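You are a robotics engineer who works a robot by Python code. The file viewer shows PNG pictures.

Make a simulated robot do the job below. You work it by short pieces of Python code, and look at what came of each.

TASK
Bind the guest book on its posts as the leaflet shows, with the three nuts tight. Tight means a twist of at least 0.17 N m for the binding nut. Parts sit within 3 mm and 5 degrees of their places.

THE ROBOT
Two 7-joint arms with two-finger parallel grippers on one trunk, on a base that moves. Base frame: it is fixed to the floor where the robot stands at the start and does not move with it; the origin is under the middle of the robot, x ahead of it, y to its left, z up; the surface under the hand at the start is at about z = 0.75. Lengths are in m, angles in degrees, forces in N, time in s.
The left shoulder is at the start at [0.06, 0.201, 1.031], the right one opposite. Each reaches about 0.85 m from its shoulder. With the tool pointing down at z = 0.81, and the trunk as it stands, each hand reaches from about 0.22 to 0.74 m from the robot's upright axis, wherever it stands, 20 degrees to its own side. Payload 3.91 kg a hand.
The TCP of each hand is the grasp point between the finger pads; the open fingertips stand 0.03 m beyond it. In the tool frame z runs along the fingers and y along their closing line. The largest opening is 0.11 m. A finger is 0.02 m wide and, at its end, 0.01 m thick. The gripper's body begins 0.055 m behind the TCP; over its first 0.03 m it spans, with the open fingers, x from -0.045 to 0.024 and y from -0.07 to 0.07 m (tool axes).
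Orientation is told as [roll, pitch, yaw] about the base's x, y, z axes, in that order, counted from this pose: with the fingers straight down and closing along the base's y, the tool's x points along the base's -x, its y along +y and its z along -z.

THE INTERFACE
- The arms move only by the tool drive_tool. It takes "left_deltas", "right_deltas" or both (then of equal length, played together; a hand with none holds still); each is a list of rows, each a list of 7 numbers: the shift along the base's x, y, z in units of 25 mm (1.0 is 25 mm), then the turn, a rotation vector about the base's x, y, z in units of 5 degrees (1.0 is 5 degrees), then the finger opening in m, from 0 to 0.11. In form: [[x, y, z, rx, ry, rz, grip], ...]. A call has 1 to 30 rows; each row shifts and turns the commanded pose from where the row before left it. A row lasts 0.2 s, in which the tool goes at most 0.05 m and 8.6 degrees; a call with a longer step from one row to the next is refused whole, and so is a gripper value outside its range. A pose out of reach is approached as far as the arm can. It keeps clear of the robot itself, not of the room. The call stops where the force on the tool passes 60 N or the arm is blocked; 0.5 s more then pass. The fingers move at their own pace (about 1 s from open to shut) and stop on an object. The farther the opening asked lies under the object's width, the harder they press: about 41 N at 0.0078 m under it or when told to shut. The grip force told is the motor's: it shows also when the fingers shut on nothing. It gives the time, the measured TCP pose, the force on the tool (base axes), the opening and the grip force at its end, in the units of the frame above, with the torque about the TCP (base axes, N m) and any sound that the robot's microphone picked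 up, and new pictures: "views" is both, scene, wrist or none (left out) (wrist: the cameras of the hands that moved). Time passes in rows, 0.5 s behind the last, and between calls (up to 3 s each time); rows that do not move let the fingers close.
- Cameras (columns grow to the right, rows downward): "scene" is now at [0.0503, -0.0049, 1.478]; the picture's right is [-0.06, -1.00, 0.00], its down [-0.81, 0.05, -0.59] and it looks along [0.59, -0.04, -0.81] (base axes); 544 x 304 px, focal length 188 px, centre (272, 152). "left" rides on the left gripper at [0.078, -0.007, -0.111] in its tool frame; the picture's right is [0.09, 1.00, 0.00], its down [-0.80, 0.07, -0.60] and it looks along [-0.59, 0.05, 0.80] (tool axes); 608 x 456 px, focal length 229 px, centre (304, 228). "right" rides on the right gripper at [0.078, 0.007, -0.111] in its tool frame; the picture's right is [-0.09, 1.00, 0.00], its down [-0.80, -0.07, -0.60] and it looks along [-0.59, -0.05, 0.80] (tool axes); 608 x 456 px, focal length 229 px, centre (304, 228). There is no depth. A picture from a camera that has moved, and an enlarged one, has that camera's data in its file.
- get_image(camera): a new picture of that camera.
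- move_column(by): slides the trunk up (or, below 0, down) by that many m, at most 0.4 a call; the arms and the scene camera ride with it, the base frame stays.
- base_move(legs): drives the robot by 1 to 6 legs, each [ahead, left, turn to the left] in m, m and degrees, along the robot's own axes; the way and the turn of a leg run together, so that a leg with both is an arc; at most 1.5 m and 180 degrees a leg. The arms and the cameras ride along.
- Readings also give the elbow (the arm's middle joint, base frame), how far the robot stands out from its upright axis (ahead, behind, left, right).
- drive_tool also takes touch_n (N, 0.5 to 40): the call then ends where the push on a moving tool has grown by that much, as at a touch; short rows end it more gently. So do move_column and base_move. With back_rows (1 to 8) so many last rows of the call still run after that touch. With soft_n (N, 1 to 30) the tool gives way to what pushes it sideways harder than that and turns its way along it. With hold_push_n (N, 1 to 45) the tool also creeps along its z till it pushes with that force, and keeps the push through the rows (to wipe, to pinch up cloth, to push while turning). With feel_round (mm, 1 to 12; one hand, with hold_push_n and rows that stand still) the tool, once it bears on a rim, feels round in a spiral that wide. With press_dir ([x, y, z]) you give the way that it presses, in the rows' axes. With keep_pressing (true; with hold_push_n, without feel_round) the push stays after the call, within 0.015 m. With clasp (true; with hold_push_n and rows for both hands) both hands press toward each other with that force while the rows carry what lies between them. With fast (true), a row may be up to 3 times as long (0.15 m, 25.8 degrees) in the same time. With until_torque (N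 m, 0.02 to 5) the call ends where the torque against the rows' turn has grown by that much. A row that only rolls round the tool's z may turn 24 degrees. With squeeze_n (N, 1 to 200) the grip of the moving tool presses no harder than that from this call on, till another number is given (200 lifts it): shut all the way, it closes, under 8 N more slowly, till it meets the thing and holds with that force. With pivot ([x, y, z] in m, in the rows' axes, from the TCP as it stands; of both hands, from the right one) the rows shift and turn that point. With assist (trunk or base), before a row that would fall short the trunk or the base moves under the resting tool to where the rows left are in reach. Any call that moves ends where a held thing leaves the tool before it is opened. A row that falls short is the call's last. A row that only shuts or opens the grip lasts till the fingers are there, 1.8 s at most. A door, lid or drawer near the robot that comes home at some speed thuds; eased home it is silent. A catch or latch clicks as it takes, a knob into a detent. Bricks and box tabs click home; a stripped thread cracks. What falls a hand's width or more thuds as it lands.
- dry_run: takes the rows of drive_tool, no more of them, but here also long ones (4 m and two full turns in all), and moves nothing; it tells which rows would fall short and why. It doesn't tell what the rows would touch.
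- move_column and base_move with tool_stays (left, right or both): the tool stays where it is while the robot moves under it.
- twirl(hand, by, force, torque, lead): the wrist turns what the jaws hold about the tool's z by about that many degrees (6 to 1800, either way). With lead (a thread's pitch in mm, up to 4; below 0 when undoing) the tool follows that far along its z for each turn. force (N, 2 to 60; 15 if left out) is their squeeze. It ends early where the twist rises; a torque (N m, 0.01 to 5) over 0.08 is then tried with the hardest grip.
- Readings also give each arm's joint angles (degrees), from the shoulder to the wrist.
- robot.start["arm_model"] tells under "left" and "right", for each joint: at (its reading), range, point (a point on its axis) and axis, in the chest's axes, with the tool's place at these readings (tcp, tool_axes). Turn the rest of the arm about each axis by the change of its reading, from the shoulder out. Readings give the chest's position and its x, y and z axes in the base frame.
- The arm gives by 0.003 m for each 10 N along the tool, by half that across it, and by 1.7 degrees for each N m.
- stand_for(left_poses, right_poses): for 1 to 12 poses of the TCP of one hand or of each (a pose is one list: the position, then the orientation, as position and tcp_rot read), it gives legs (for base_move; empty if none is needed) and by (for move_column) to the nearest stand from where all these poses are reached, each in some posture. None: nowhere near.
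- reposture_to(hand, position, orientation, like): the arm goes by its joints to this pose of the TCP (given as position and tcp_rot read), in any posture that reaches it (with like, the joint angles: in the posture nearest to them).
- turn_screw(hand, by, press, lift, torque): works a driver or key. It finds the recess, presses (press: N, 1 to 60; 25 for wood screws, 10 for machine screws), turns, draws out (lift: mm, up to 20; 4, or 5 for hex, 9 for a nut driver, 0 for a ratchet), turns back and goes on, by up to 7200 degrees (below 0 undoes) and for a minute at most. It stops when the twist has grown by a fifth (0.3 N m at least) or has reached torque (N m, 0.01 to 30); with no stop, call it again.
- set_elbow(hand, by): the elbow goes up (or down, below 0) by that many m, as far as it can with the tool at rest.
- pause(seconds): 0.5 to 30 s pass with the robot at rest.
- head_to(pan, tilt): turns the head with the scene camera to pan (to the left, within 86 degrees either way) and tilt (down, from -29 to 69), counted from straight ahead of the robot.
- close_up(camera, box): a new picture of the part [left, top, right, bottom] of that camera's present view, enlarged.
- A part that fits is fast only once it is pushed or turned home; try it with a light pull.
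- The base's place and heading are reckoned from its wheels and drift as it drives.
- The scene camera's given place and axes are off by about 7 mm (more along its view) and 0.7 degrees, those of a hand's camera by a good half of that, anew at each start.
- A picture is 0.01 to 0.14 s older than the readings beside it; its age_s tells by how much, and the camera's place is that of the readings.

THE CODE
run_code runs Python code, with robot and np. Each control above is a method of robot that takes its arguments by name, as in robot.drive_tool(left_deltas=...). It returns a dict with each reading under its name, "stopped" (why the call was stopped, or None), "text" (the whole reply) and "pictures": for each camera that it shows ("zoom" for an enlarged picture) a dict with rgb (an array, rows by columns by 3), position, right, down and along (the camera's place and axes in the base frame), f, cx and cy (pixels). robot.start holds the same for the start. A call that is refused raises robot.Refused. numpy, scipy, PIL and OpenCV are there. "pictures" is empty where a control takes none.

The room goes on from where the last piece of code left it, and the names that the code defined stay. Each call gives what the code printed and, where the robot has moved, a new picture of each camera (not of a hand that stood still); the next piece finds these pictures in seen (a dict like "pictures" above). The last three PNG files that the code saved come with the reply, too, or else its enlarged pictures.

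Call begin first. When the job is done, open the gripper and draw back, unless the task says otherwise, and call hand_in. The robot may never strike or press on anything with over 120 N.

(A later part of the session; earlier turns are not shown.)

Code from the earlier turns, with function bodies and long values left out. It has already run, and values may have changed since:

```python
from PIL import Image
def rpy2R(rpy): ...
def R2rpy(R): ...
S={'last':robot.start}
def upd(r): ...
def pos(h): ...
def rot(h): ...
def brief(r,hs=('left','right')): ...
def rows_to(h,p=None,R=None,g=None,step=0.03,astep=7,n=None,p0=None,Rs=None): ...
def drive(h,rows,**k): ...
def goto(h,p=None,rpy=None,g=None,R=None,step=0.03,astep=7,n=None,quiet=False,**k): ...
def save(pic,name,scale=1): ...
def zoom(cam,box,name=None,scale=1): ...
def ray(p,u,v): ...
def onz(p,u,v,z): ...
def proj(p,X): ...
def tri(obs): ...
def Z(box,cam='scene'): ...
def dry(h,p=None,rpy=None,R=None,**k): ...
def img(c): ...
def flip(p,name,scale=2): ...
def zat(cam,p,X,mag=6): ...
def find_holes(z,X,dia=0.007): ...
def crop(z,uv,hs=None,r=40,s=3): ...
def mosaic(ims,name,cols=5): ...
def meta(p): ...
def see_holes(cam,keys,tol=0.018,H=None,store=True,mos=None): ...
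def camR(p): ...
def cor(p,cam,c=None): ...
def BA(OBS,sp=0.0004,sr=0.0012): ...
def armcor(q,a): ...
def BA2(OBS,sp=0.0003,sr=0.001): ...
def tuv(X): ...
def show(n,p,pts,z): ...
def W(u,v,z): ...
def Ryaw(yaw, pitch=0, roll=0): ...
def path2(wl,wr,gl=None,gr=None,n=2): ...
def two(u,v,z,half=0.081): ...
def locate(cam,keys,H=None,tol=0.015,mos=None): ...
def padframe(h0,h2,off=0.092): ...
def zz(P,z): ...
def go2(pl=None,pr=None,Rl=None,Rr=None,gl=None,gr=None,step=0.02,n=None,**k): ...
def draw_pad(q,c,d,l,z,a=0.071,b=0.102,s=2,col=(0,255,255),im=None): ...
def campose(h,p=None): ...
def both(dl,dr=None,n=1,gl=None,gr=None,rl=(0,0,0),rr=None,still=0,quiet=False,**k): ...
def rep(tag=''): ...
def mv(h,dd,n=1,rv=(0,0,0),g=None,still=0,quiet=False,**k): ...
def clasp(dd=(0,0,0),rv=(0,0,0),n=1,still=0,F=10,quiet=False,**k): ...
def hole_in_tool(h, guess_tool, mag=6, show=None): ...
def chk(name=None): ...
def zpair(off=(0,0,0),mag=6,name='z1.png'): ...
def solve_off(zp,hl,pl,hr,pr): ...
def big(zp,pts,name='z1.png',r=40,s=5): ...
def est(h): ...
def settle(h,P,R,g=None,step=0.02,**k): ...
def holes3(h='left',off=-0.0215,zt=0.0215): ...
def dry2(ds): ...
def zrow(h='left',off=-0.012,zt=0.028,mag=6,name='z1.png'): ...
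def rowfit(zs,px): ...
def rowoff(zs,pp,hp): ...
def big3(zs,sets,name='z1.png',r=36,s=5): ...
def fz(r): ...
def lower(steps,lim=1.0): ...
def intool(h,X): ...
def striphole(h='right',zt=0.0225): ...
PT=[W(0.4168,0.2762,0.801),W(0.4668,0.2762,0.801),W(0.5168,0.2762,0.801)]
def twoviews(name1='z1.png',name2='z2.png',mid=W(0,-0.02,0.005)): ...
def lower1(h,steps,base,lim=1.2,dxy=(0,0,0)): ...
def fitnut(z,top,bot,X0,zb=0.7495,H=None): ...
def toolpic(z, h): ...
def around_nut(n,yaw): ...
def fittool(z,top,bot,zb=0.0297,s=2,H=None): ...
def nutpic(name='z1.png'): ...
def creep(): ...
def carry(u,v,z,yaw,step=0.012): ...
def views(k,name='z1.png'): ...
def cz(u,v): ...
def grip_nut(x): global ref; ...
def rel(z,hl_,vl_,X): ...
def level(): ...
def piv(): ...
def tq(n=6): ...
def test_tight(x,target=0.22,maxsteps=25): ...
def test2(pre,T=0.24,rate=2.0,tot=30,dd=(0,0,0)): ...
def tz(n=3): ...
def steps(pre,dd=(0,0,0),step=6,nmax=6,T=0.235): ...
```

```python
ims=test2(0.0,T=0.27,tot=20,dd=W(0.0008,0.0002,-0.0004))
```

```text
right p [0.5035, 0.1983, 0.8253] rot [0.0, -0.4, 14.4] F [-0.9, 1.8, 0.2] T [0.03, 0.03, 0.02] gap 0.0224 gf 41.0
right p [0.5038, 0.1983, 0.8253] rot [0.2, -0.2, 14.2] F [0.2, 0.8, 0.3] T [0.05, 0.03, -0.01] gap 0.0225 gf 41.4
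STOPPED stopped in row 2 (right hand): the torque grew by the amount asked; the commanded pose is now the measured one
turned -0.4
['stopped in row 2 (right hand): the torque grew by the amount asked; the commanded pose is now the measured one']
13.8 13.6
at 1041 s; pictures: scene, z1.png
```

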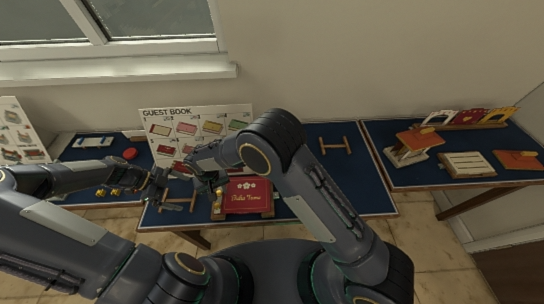

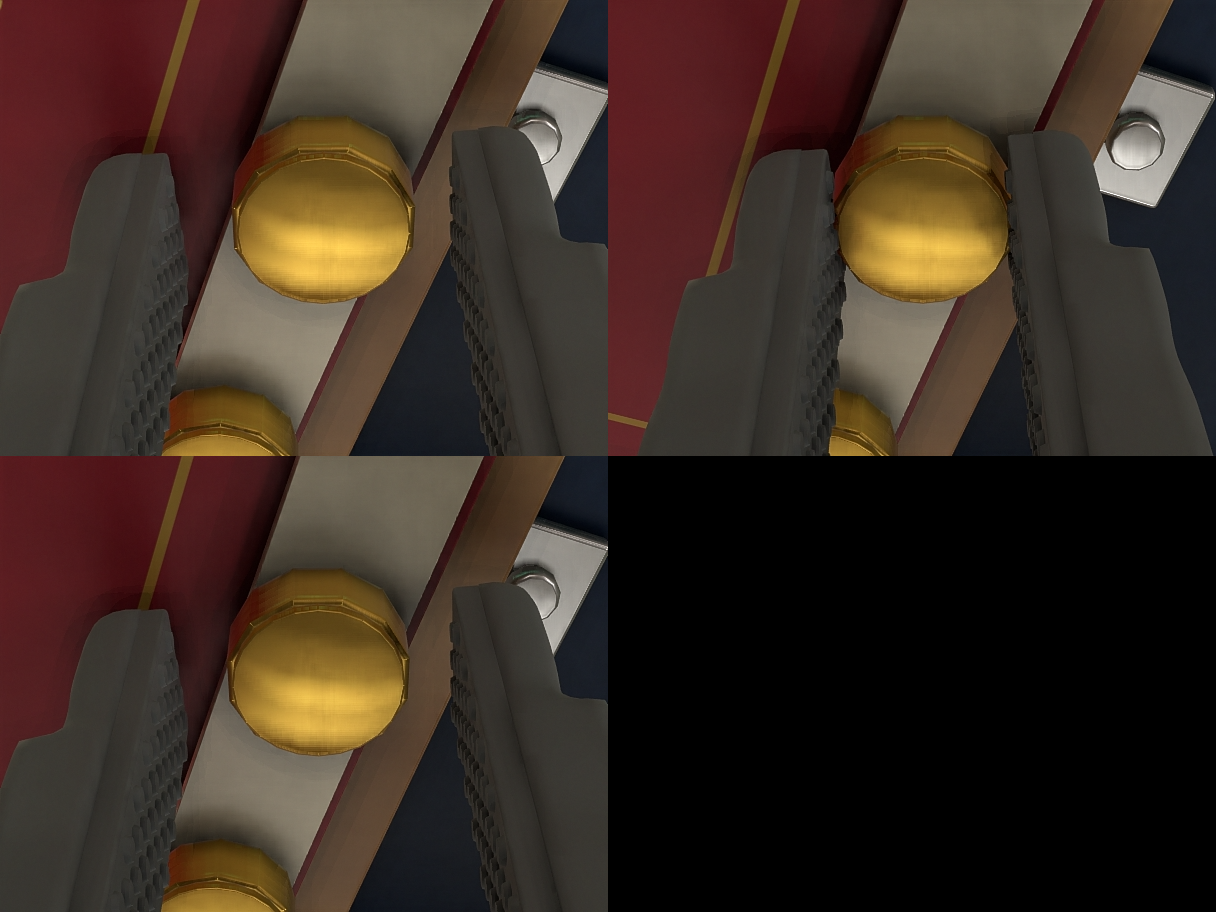

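```python
ims=test2(0.0,T=0.35,tot=14,dd=W(-0.0002,0.0003,-0.001))
```

```text
right p [0.5041, 0.1986, 0.8256] rot [-0.1, -0.5, 13.6] F [0.2, -0.4, -0.3] T [-0.01, -0.01, 0.02] gap 0.0224 gf 40.7
right p [0.5043, 0.1986, 0.8256] rot [-0.1, -0.3, 13.1] F [0.8, 0.0, 0.6] T [0.02, 0.0, 0.08] gap 0.0224 gf 40.8
STOPPED stopped in row 2 (right hand): the torque grew by the amount asked; the commanded pose is now the measured one
turned 0.5
['stopped in row 2 (right hand): the torque grew by the amount asked; the commanded pose is now the measured one']
13.6 13.8
at 1046 s; pictures: scene, z1.png
```

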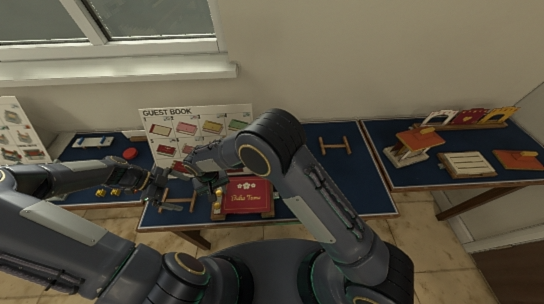

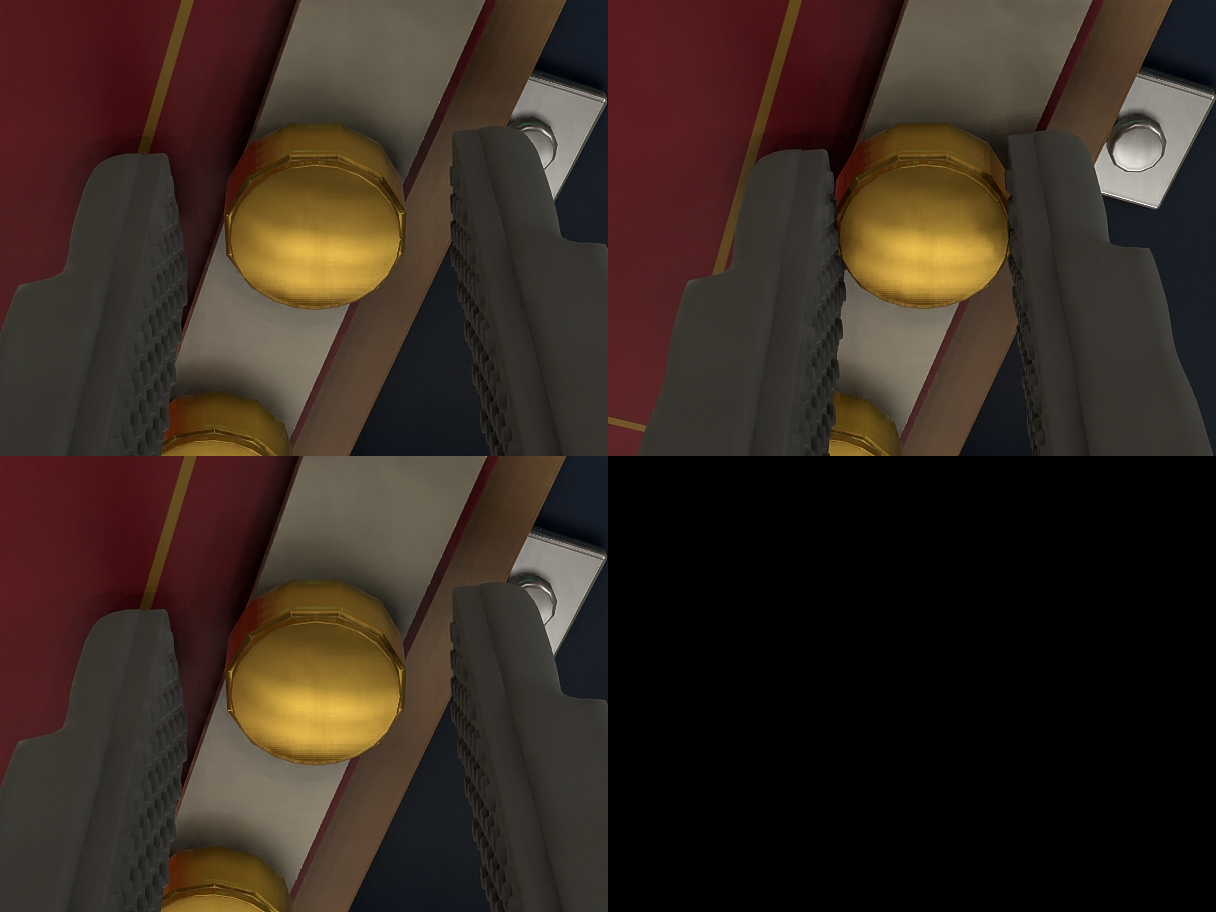

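```python
y0=S['last']['right_tcp_rot'][2]
ims=[nutpic(None)['rgb']]
r=mv('right',[0,0,0],g=0.0,squeeze_n=200,still=1)
for i in range(4):
    r=mv('right',[0,0,0],rv=(0,0,-4),n=6,until_torque=0.42,quiet=True)
    print(round(y0-r['right_tcp_rot'][2],1),r['right_torque'],r['right_finger_gap'],r['right_ft_force'],r['stopped'],[l_ for l_ in r['text'].split('\n') if any(w in l_ for w in('sound','crack','twist'))])
    if r['right_torque'][2]>=0.26 or r['stopped']: break
ims.append(nutpic(None)['rgb'])
r=mv('right',[0,0,0],g=0.036,still=1,quiet=True)
y1=r['right_tcp_rot'][2]; r=mv('right',[0,0,0],rv=(0,0,y0-y1),n=4,still=2,quiet=True); print(y0,r['right_tcp_rot'][2]); ims.append(nutpic(None)['rgb'])
mosaic(ims,'z1.png',2)
```

```text
right p [0.5024, 0.1985, 0.8253] rot [-0.5, -0.4, 13.8] F [-1.0, 0.5, -0.3] T [-0.01, -0.02, -0.01] gap 0.0224 gf 40.9
0.3 [0.02, 0.05, 0.08] 0.0224 [0.8, 0.4, -0.4] stopped in row 4 (right hand): the torque grew by the amount asked; the commanded pose is now the measured one []
13.8 13.9
at 1051 s; pictures: scene, z1.png
```

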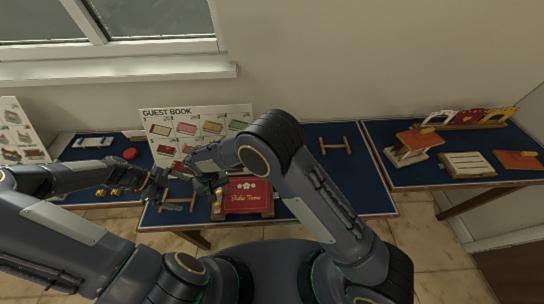

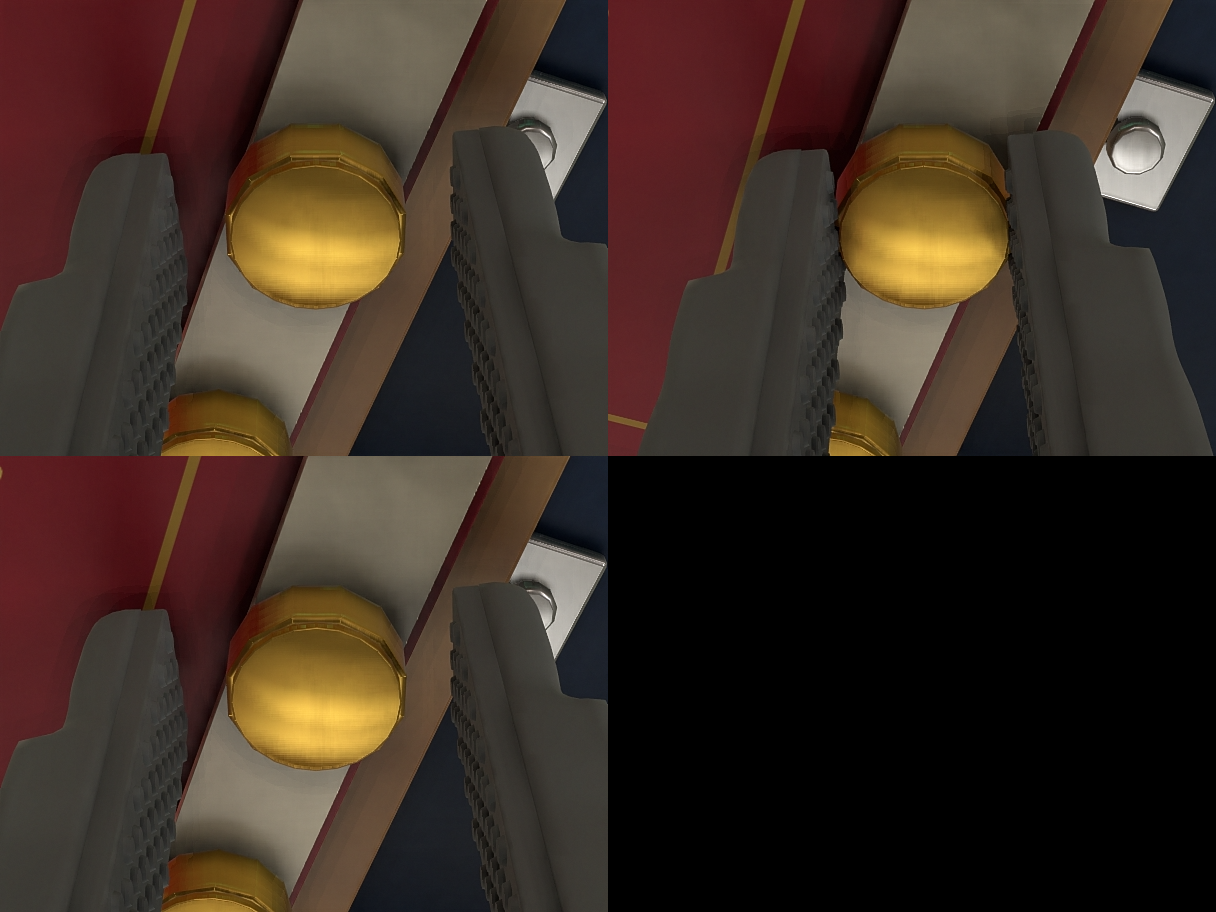

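```python
r=mv('right',[0,0,-0.002],n=2,still=2,touch_n=3)
ims=test2(0.0,T=0.30,tot=12,rate=1.5)
```

```text
right p [0.5023, 0.1988, 0.8238] rot [-0.3, -0.1, 13.9] F [0.4, -0.8, -0.4] T [0.02, -0.01, -0.03] gap 0.0368 gf 0.0
right p [0.5018, 0.199, 0.8241] rot [-0.3, 0.0, 13.9] F [-1.3, -0.3, 0.5] T [0.03, 0.03, -0.02] gap 0.0223 gf 41.3
right p [0.5018, 0.1989, 0.8241] rot [-0.3, -0.4, 13.8] F [0.4, 0.1, 0.6] T [0.04, 0.03, 0.01] gap 0.0223 gf 41.0
STOPPED stopped in row 2 (right hand): the torque grew by the amount asked; the commanded pose is now the measured one
turned 0.1
['stopped in row 2 (right hand): the torque grew by the amount asked; the commanded pose is now the measured one']
13.9 13.7
at 1057 s; pictures: scene, z1.png
```

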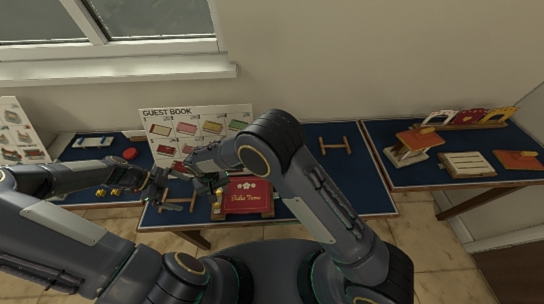

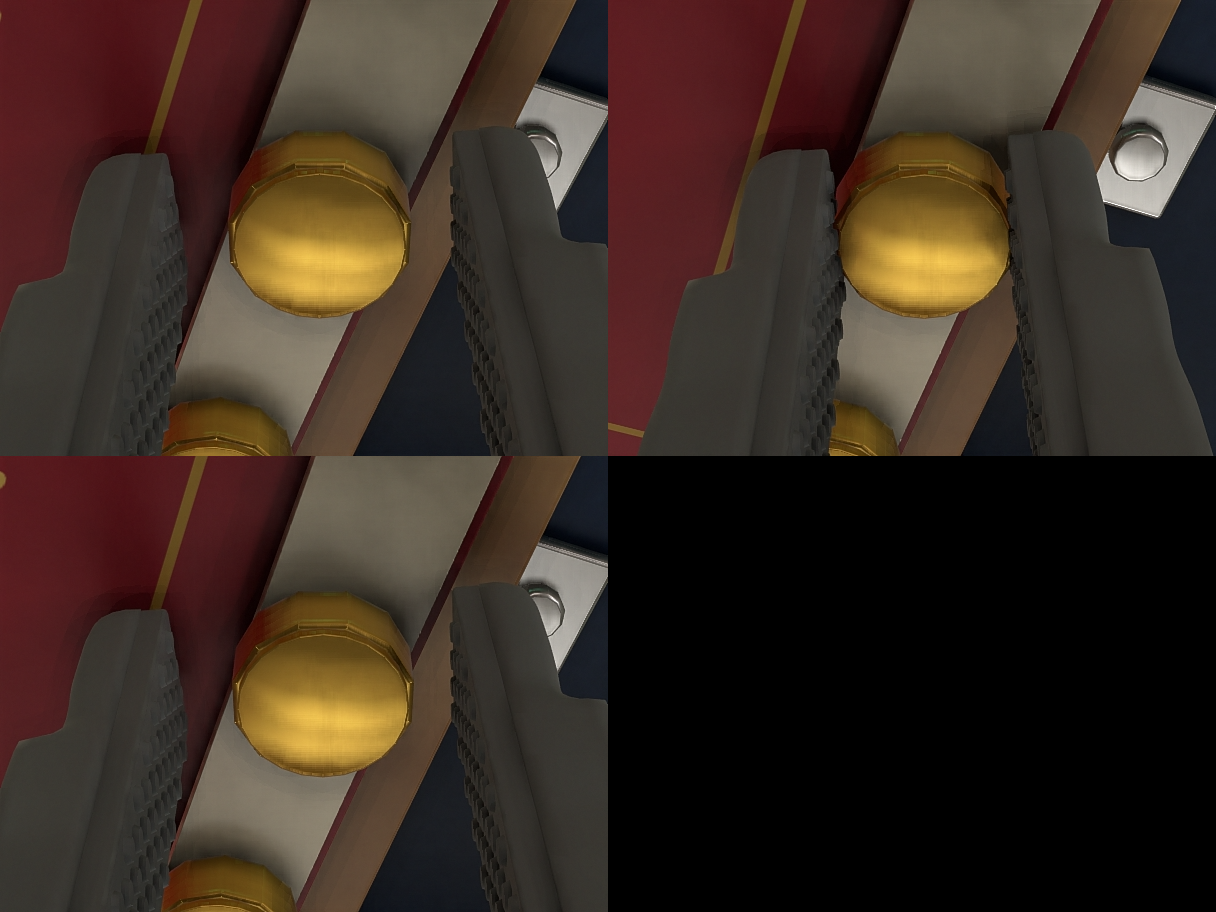

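```python
mv('right',[0,0,0.025],n=3,quiet=True)
mv('right',W(-0.0485,0.0003,0),rv=(0,0,-17),n=4,still=1,quiet=True)
r=mv('right',[0,0,-0.013],n=3,still=1,touch_n=4)
r=mv('right',[0,0,-0.012],n=4,still=2,touch_n=3)
print(tuv(pos('right')))
ims=test2(0.0,T=0.30,tot=15,rate=1.5)
```

```text
right p [0.4534, 0.2071, 0.8353] rot [-0.6, -0.6, -3.0] F [-0.3, -0.2, 0.3] T [-0.01, -0.01, 0.0] gap 0.0364 gf 0.0
right p [0.4531, 0.2078, 0.8223] rot [-0.6, -0.6, -3.0] F [0.3, 0.3, 0.1] T [-0.01, 0.0, -0.02] gap 0.0364 gf 0.0
[0.414  0.2776 0.8223]
right p [0.4528, 0.208, 0.8227] rot [-0.6, -0.5, -3.0] F [-0.3, 0.4, -0.4] T [0.03, 0.01, -0.02] gap 0.0238 gf 41.1
right p [0.4533, 0.208, 0.8228] rot [-0.2, 0.3, -14.6] F [-0.7, 1.3, -0.4] T [0.06, 0.05, -0.1] gap 0.0238 gf 41.2
STOPPED stopped in row 10 (right hand): the torque grew by the amount asked; the commanded pose is now the measured one
turned 11.6
['stopped in row 10 (right hand): the torque grew by the amount asked; the commanded pose is now the measured one']
-3.0 -3.3
at 1069 s; pictures: scene, right, z1.png
```

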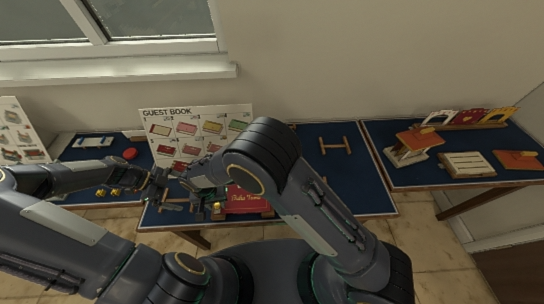

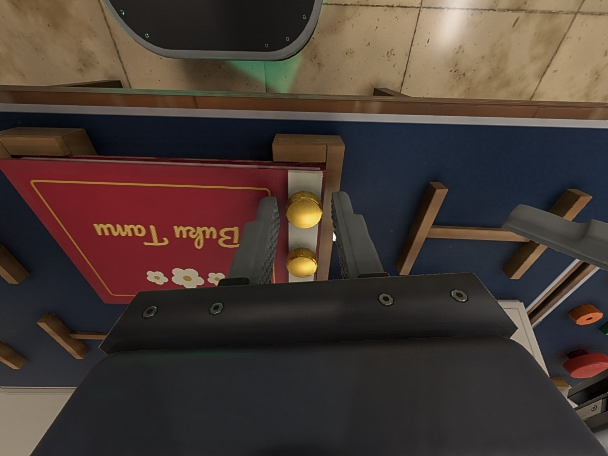

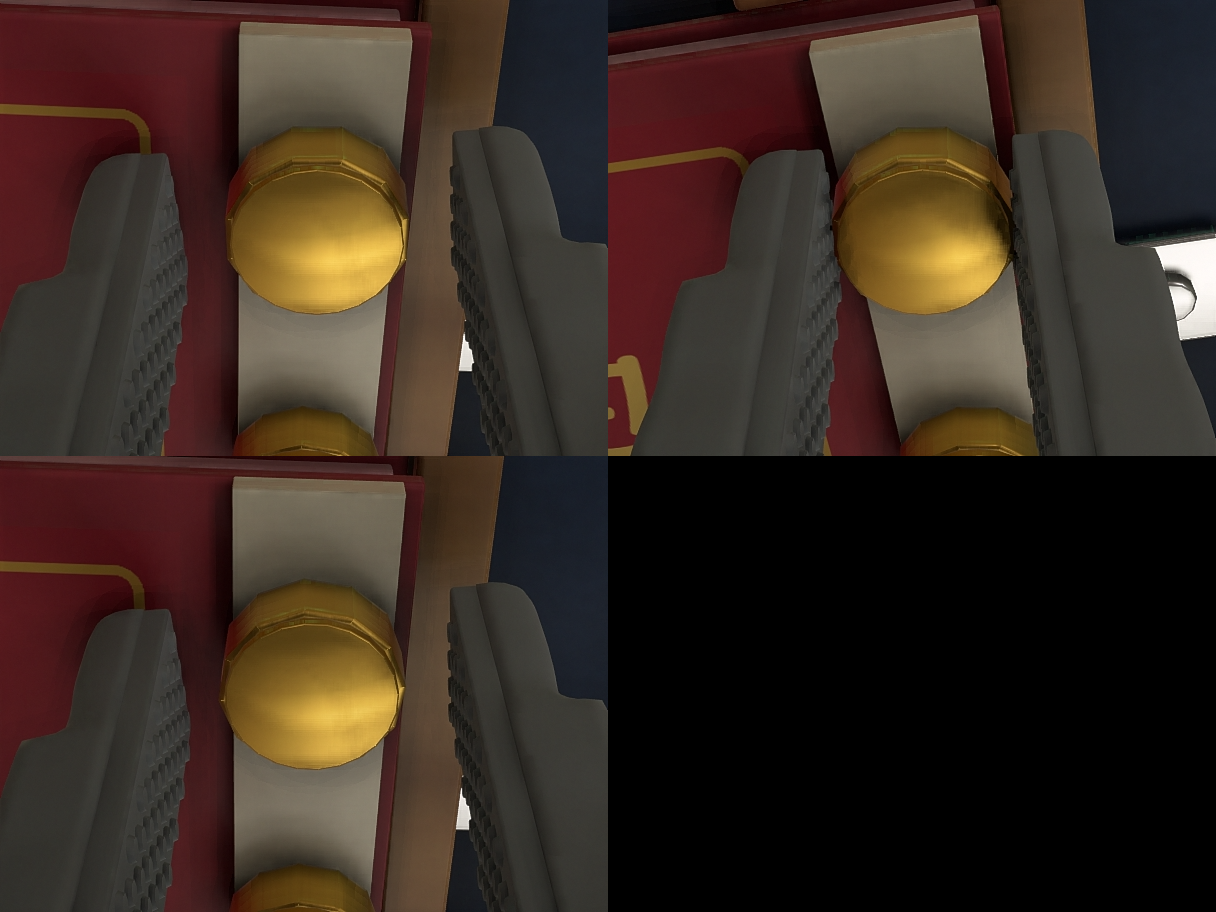

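```python
mv('right',[0,0,0.025],n=3,quiet=True)
mv('right',W(0.1,-0.0005,0),rv=(0,0,-1),n=6,still=1,quiet=True)
r=mv('right',[0,0,-0.013],n=3,still=1,touch_n=4)
r=mv('right',[0,0,-0.012],n=4,still=2,touch_n=3)
print(tuv(pos('right')))
zt=nutpic('z1.png')
```

```text
right p [0.5529, 0.1933, 0.8345] rot [-0.4, 0.4, -4.2] F [-0.4, -0.4, -0.1] T [-0.01, 0.0, -0.01] gap 0.0354 gf 0.0
right p [0.5522, 0.1924, 0.8237] rot [-0.4, 0.3, -4.2] F [0.2, 0.1, -0.3] T [-0.01, 0.01, 0.0] gap 0.0354 gf 0.1
[0.5143 0.2782 0.8237]
at 1074 s; pictures: scene, right, z1.png
```

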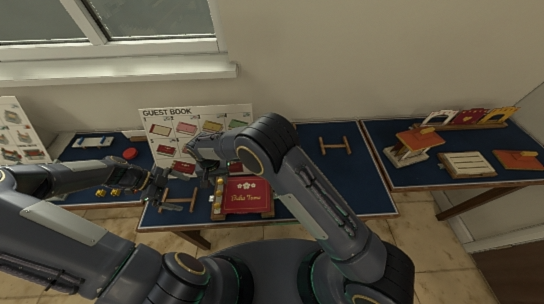

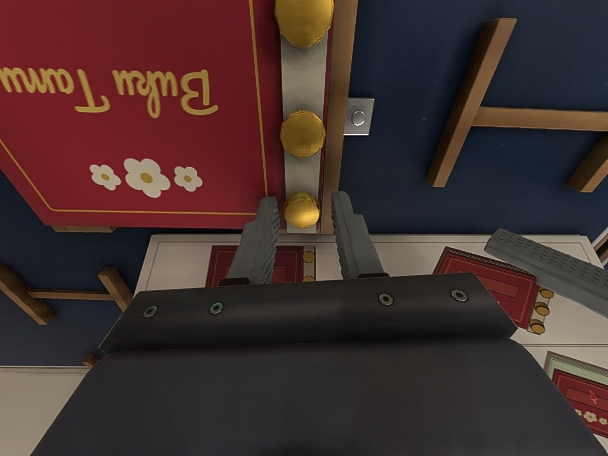

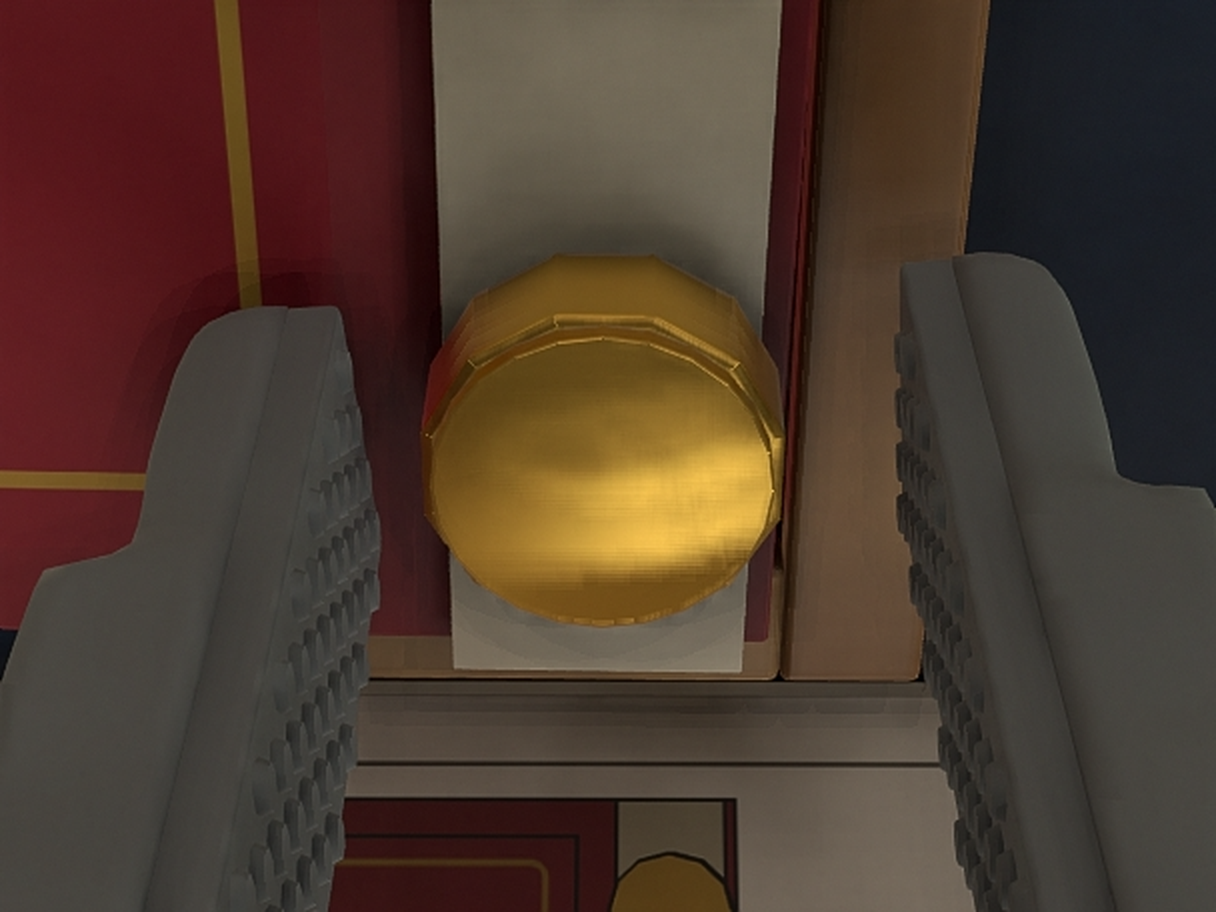

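```python
ims=test2(0.0,T=0.31,tot=15,rate=1.5,dd=W(0.0012,-0.0018,-0.0004))
```

```text
right p [0.5527, 0.1901, 0.8236] rot [-0.3, 0.4, -4.2] F [-0.1, 2.8, 0.3] T [0.0, -0.02, -0.04] gap 0.0235 gf 40.8
right p [0.5526, 0.1902, 0.8233] rot [0.0, 0.2, -18.4] F [0.7, 5.4, -1.0] T [-0.01, 0.01, 0.24] gap 0.0221 gf 40.8
turned 14.2
[]
-4.2 -5.1
at 1081 s; pictures: scene, right, z1.png
```

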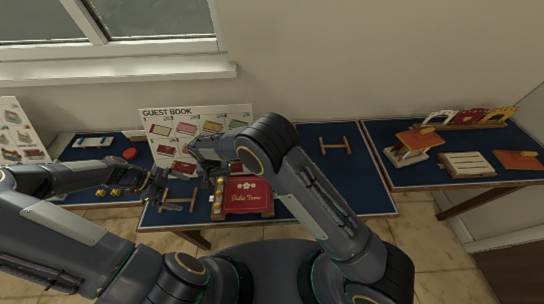

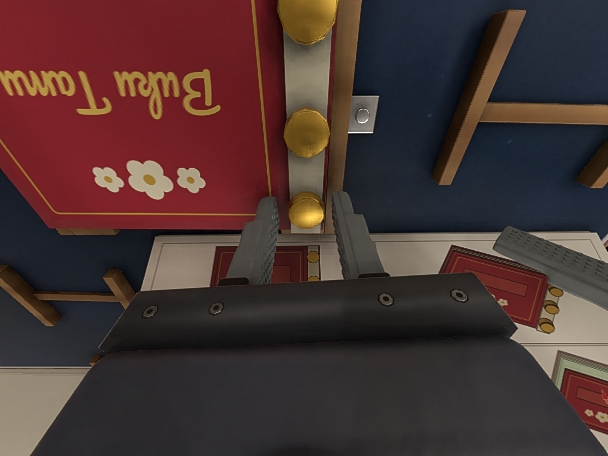

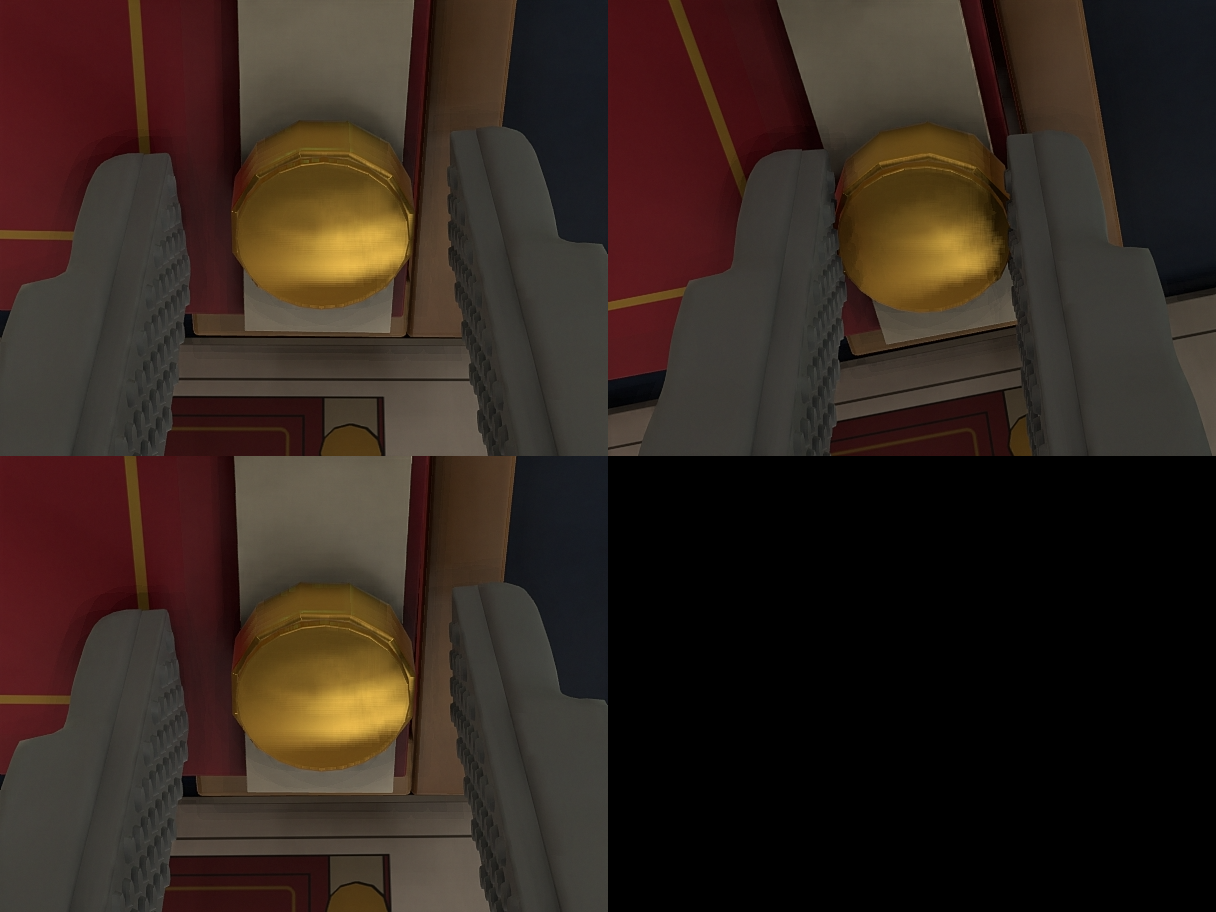

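```python
mv('right',[0,0,0.03],n=3,quiet=True)
r=mv('right',W(-0.07,-0.08,0.09),n=6,g=0.08,still=1)
print(tuv(pos('right')))
zl=cor(zat('left',cor(img('left'),'left'),PT[1]+[0,0,-0.008],2.2),'left')
save(zl,'z1.png',2)
p=img('right'); save(p,'z2.png',2)
```

```text
right p [0.47, 0.1212, 0.9426] rot [-0.1, -0.2, -4.8] F [-0.5, -0.4, -0.3] T [0.01, -0.02, -0.01] gap 0.0796 gf 0.0
[0.4446 0.1948 0.9426]
at 1084 s; pictures: scene, right, z1.png, z2.png
```

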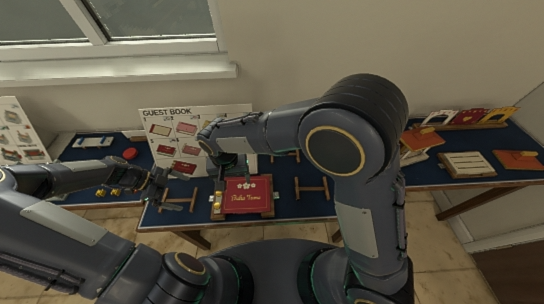

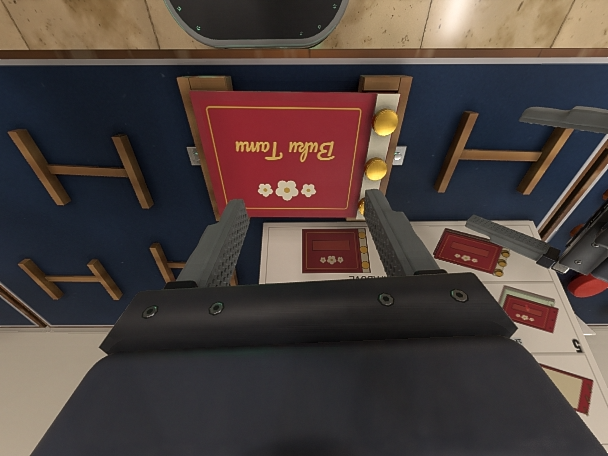

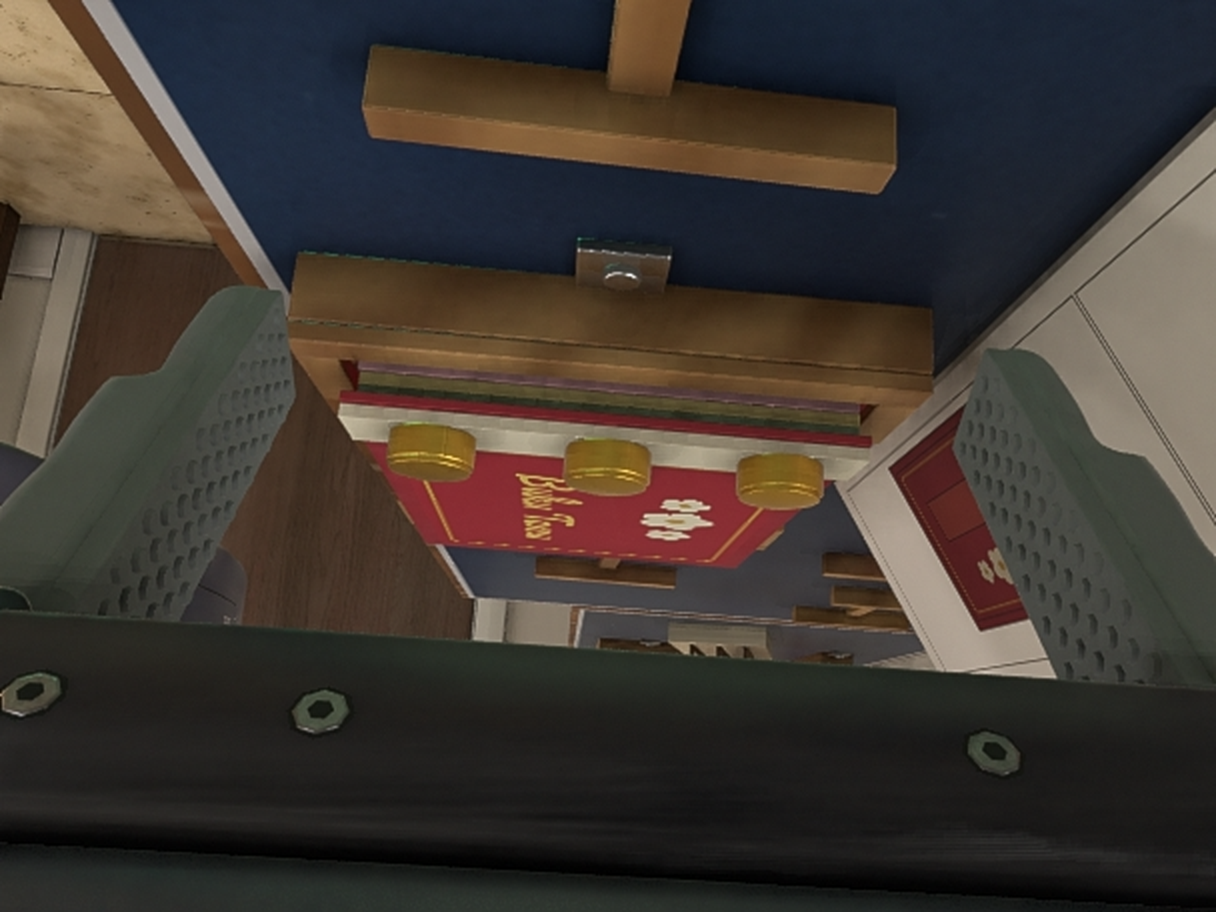

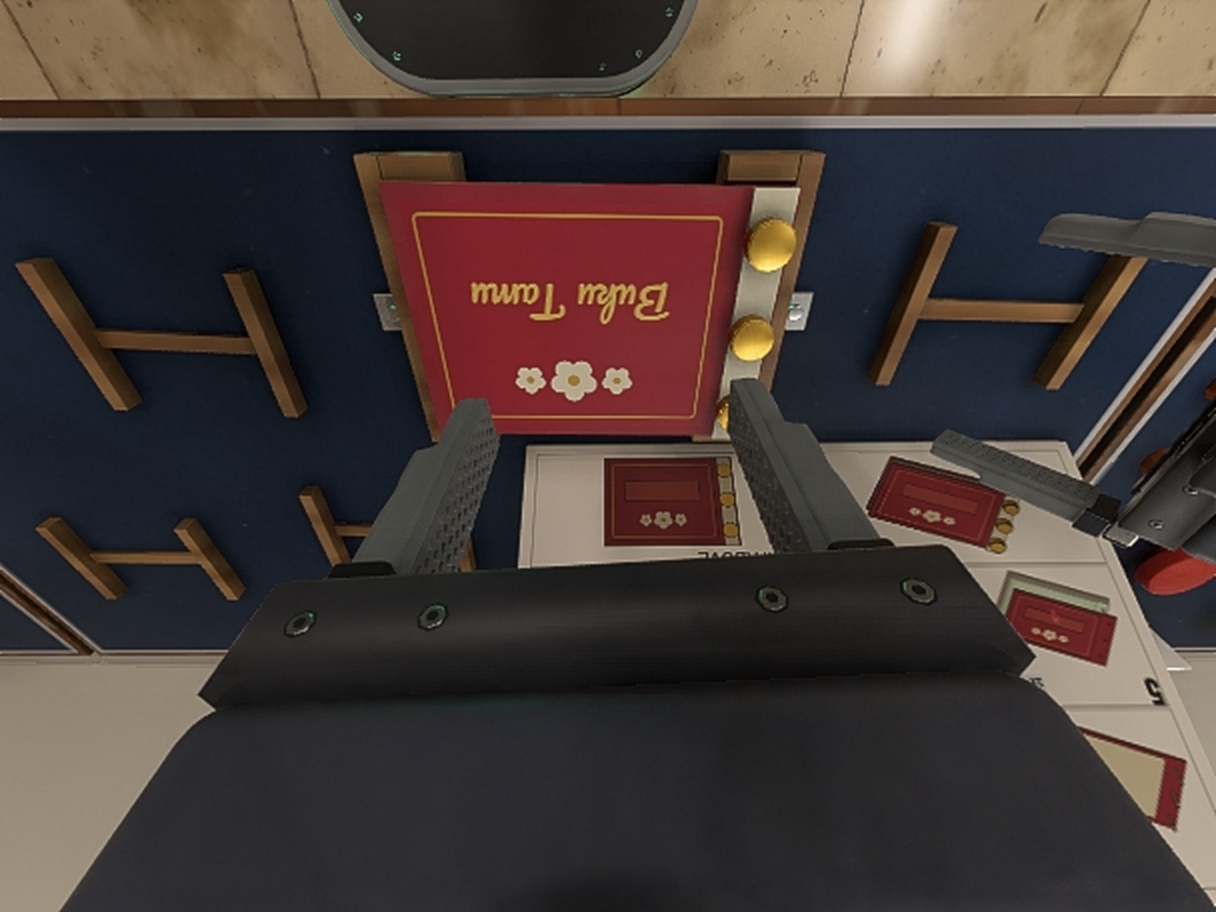

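```python
r=mv('left',W(-0.02,0.0,0.12),n=6,still=1,touch_n=10)
r=mv('right',W(-0.03,-0.22,0.04),n=9,g=0.11,still=2)
r=mv('left',W(-0.04,0.04,0.02),n=4,still=2)
print(tuv(pos('left')),tuv(pos('right')))
a=robot.close_up(camera='scene',box=[125,95,305,235])['pictures']['zoom']['rgb']
Image.fromarray(a).resize((a.shape[1]*2,a.shape[0]*2),Image.BICUBIC).save('z1.png')
b=robot.close_up(camera='scene',box=[135,100,260,185])['pictures']['zoom']['rgb']
Image.fromarray(b).resize((b.shape[1]*2,b.shape[0]*2),Image.BICUBIC).save('z2.png')
```

```text
left p [0.5078, 0.342, 0.9571] rot [-0.3, -39.7, -99.0] F [-0.1, 0.7, 0.2] T [0.01, 0.01, 0.0] gap 0.1101 gf 0.1
right p [0.4073, -0.0915, 0.9797] rot [-0.1, -0.1, -4.8] F [0.6, 0.0, 0.2] T [0.03, 0.02, 0.03] gap 0.1096 gf 0.1
left p [0.4749, 0.3889, 0.9798] rot [-0.3, -39.7, -99.0] F [0.8, 0.3, 0.4] T [0.02, 0.0, -0.01] gap 0.1101 gf 0.1
[0.4066 0.4598 0.9798] [ 0.4166 -0.0249  0.9798]
at 1093 s; pictures: scene, right, left, z1.png, z2.png
```

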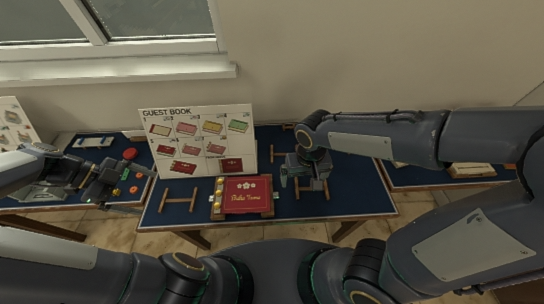

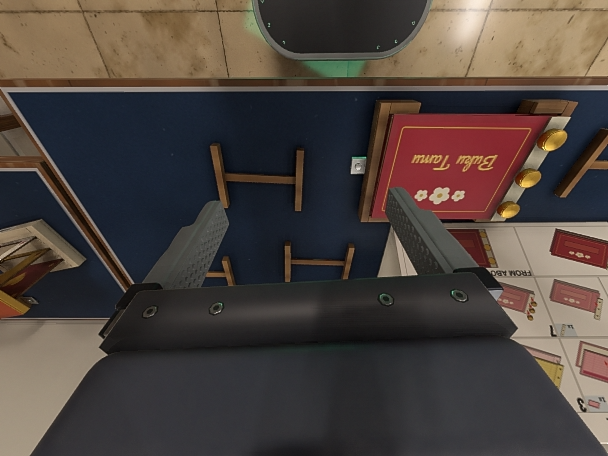

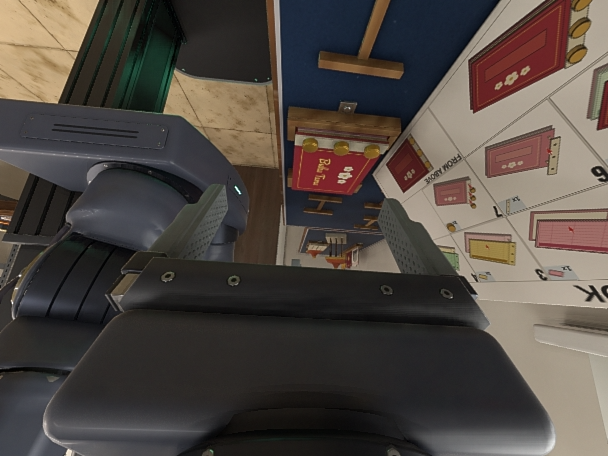

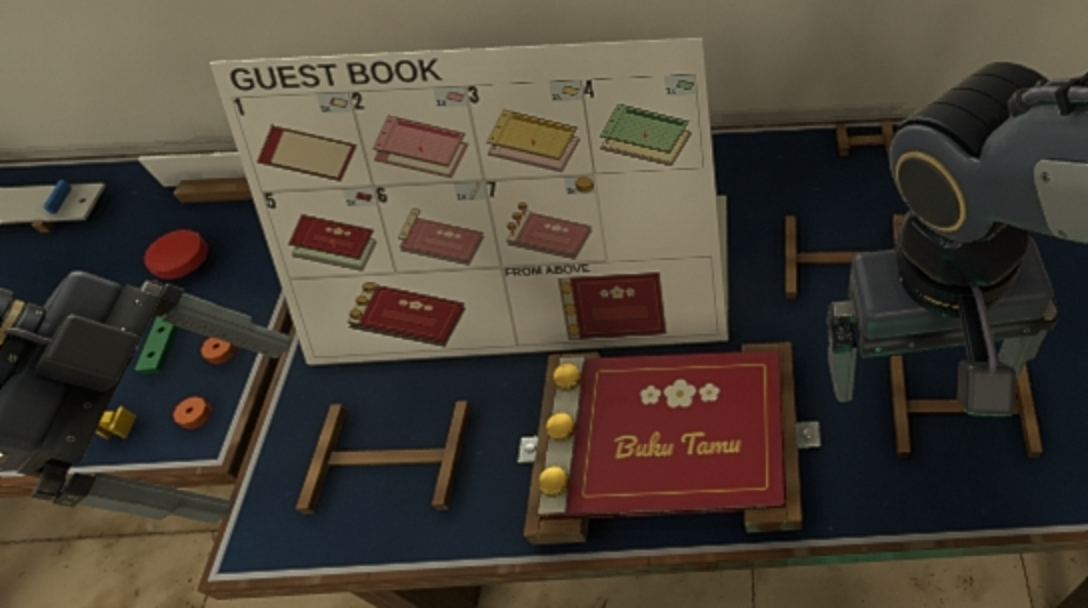

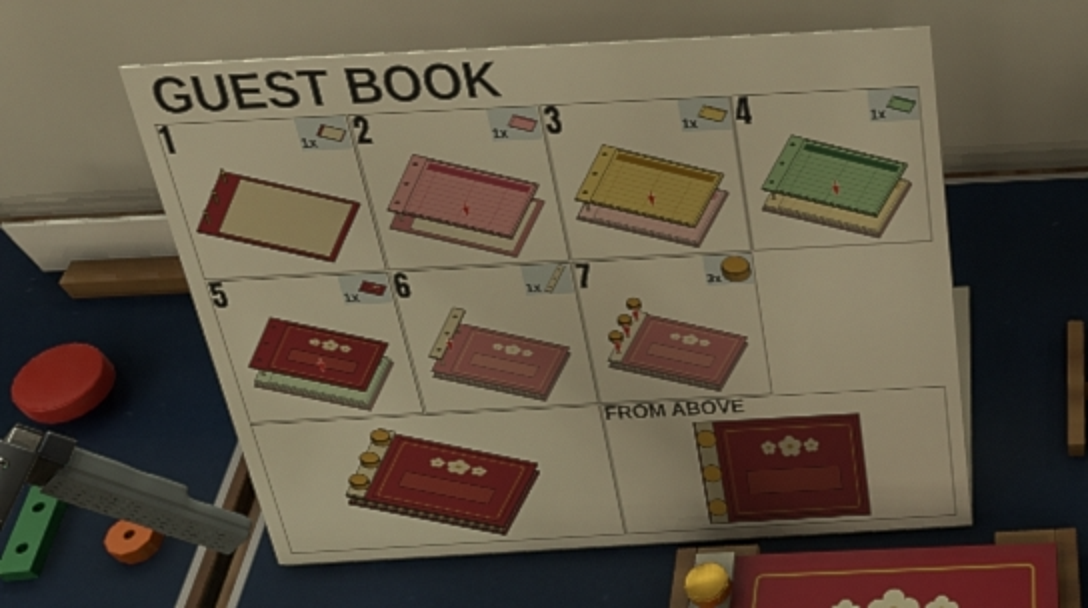

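Request:
hand_in()

```text
Handed in.
```

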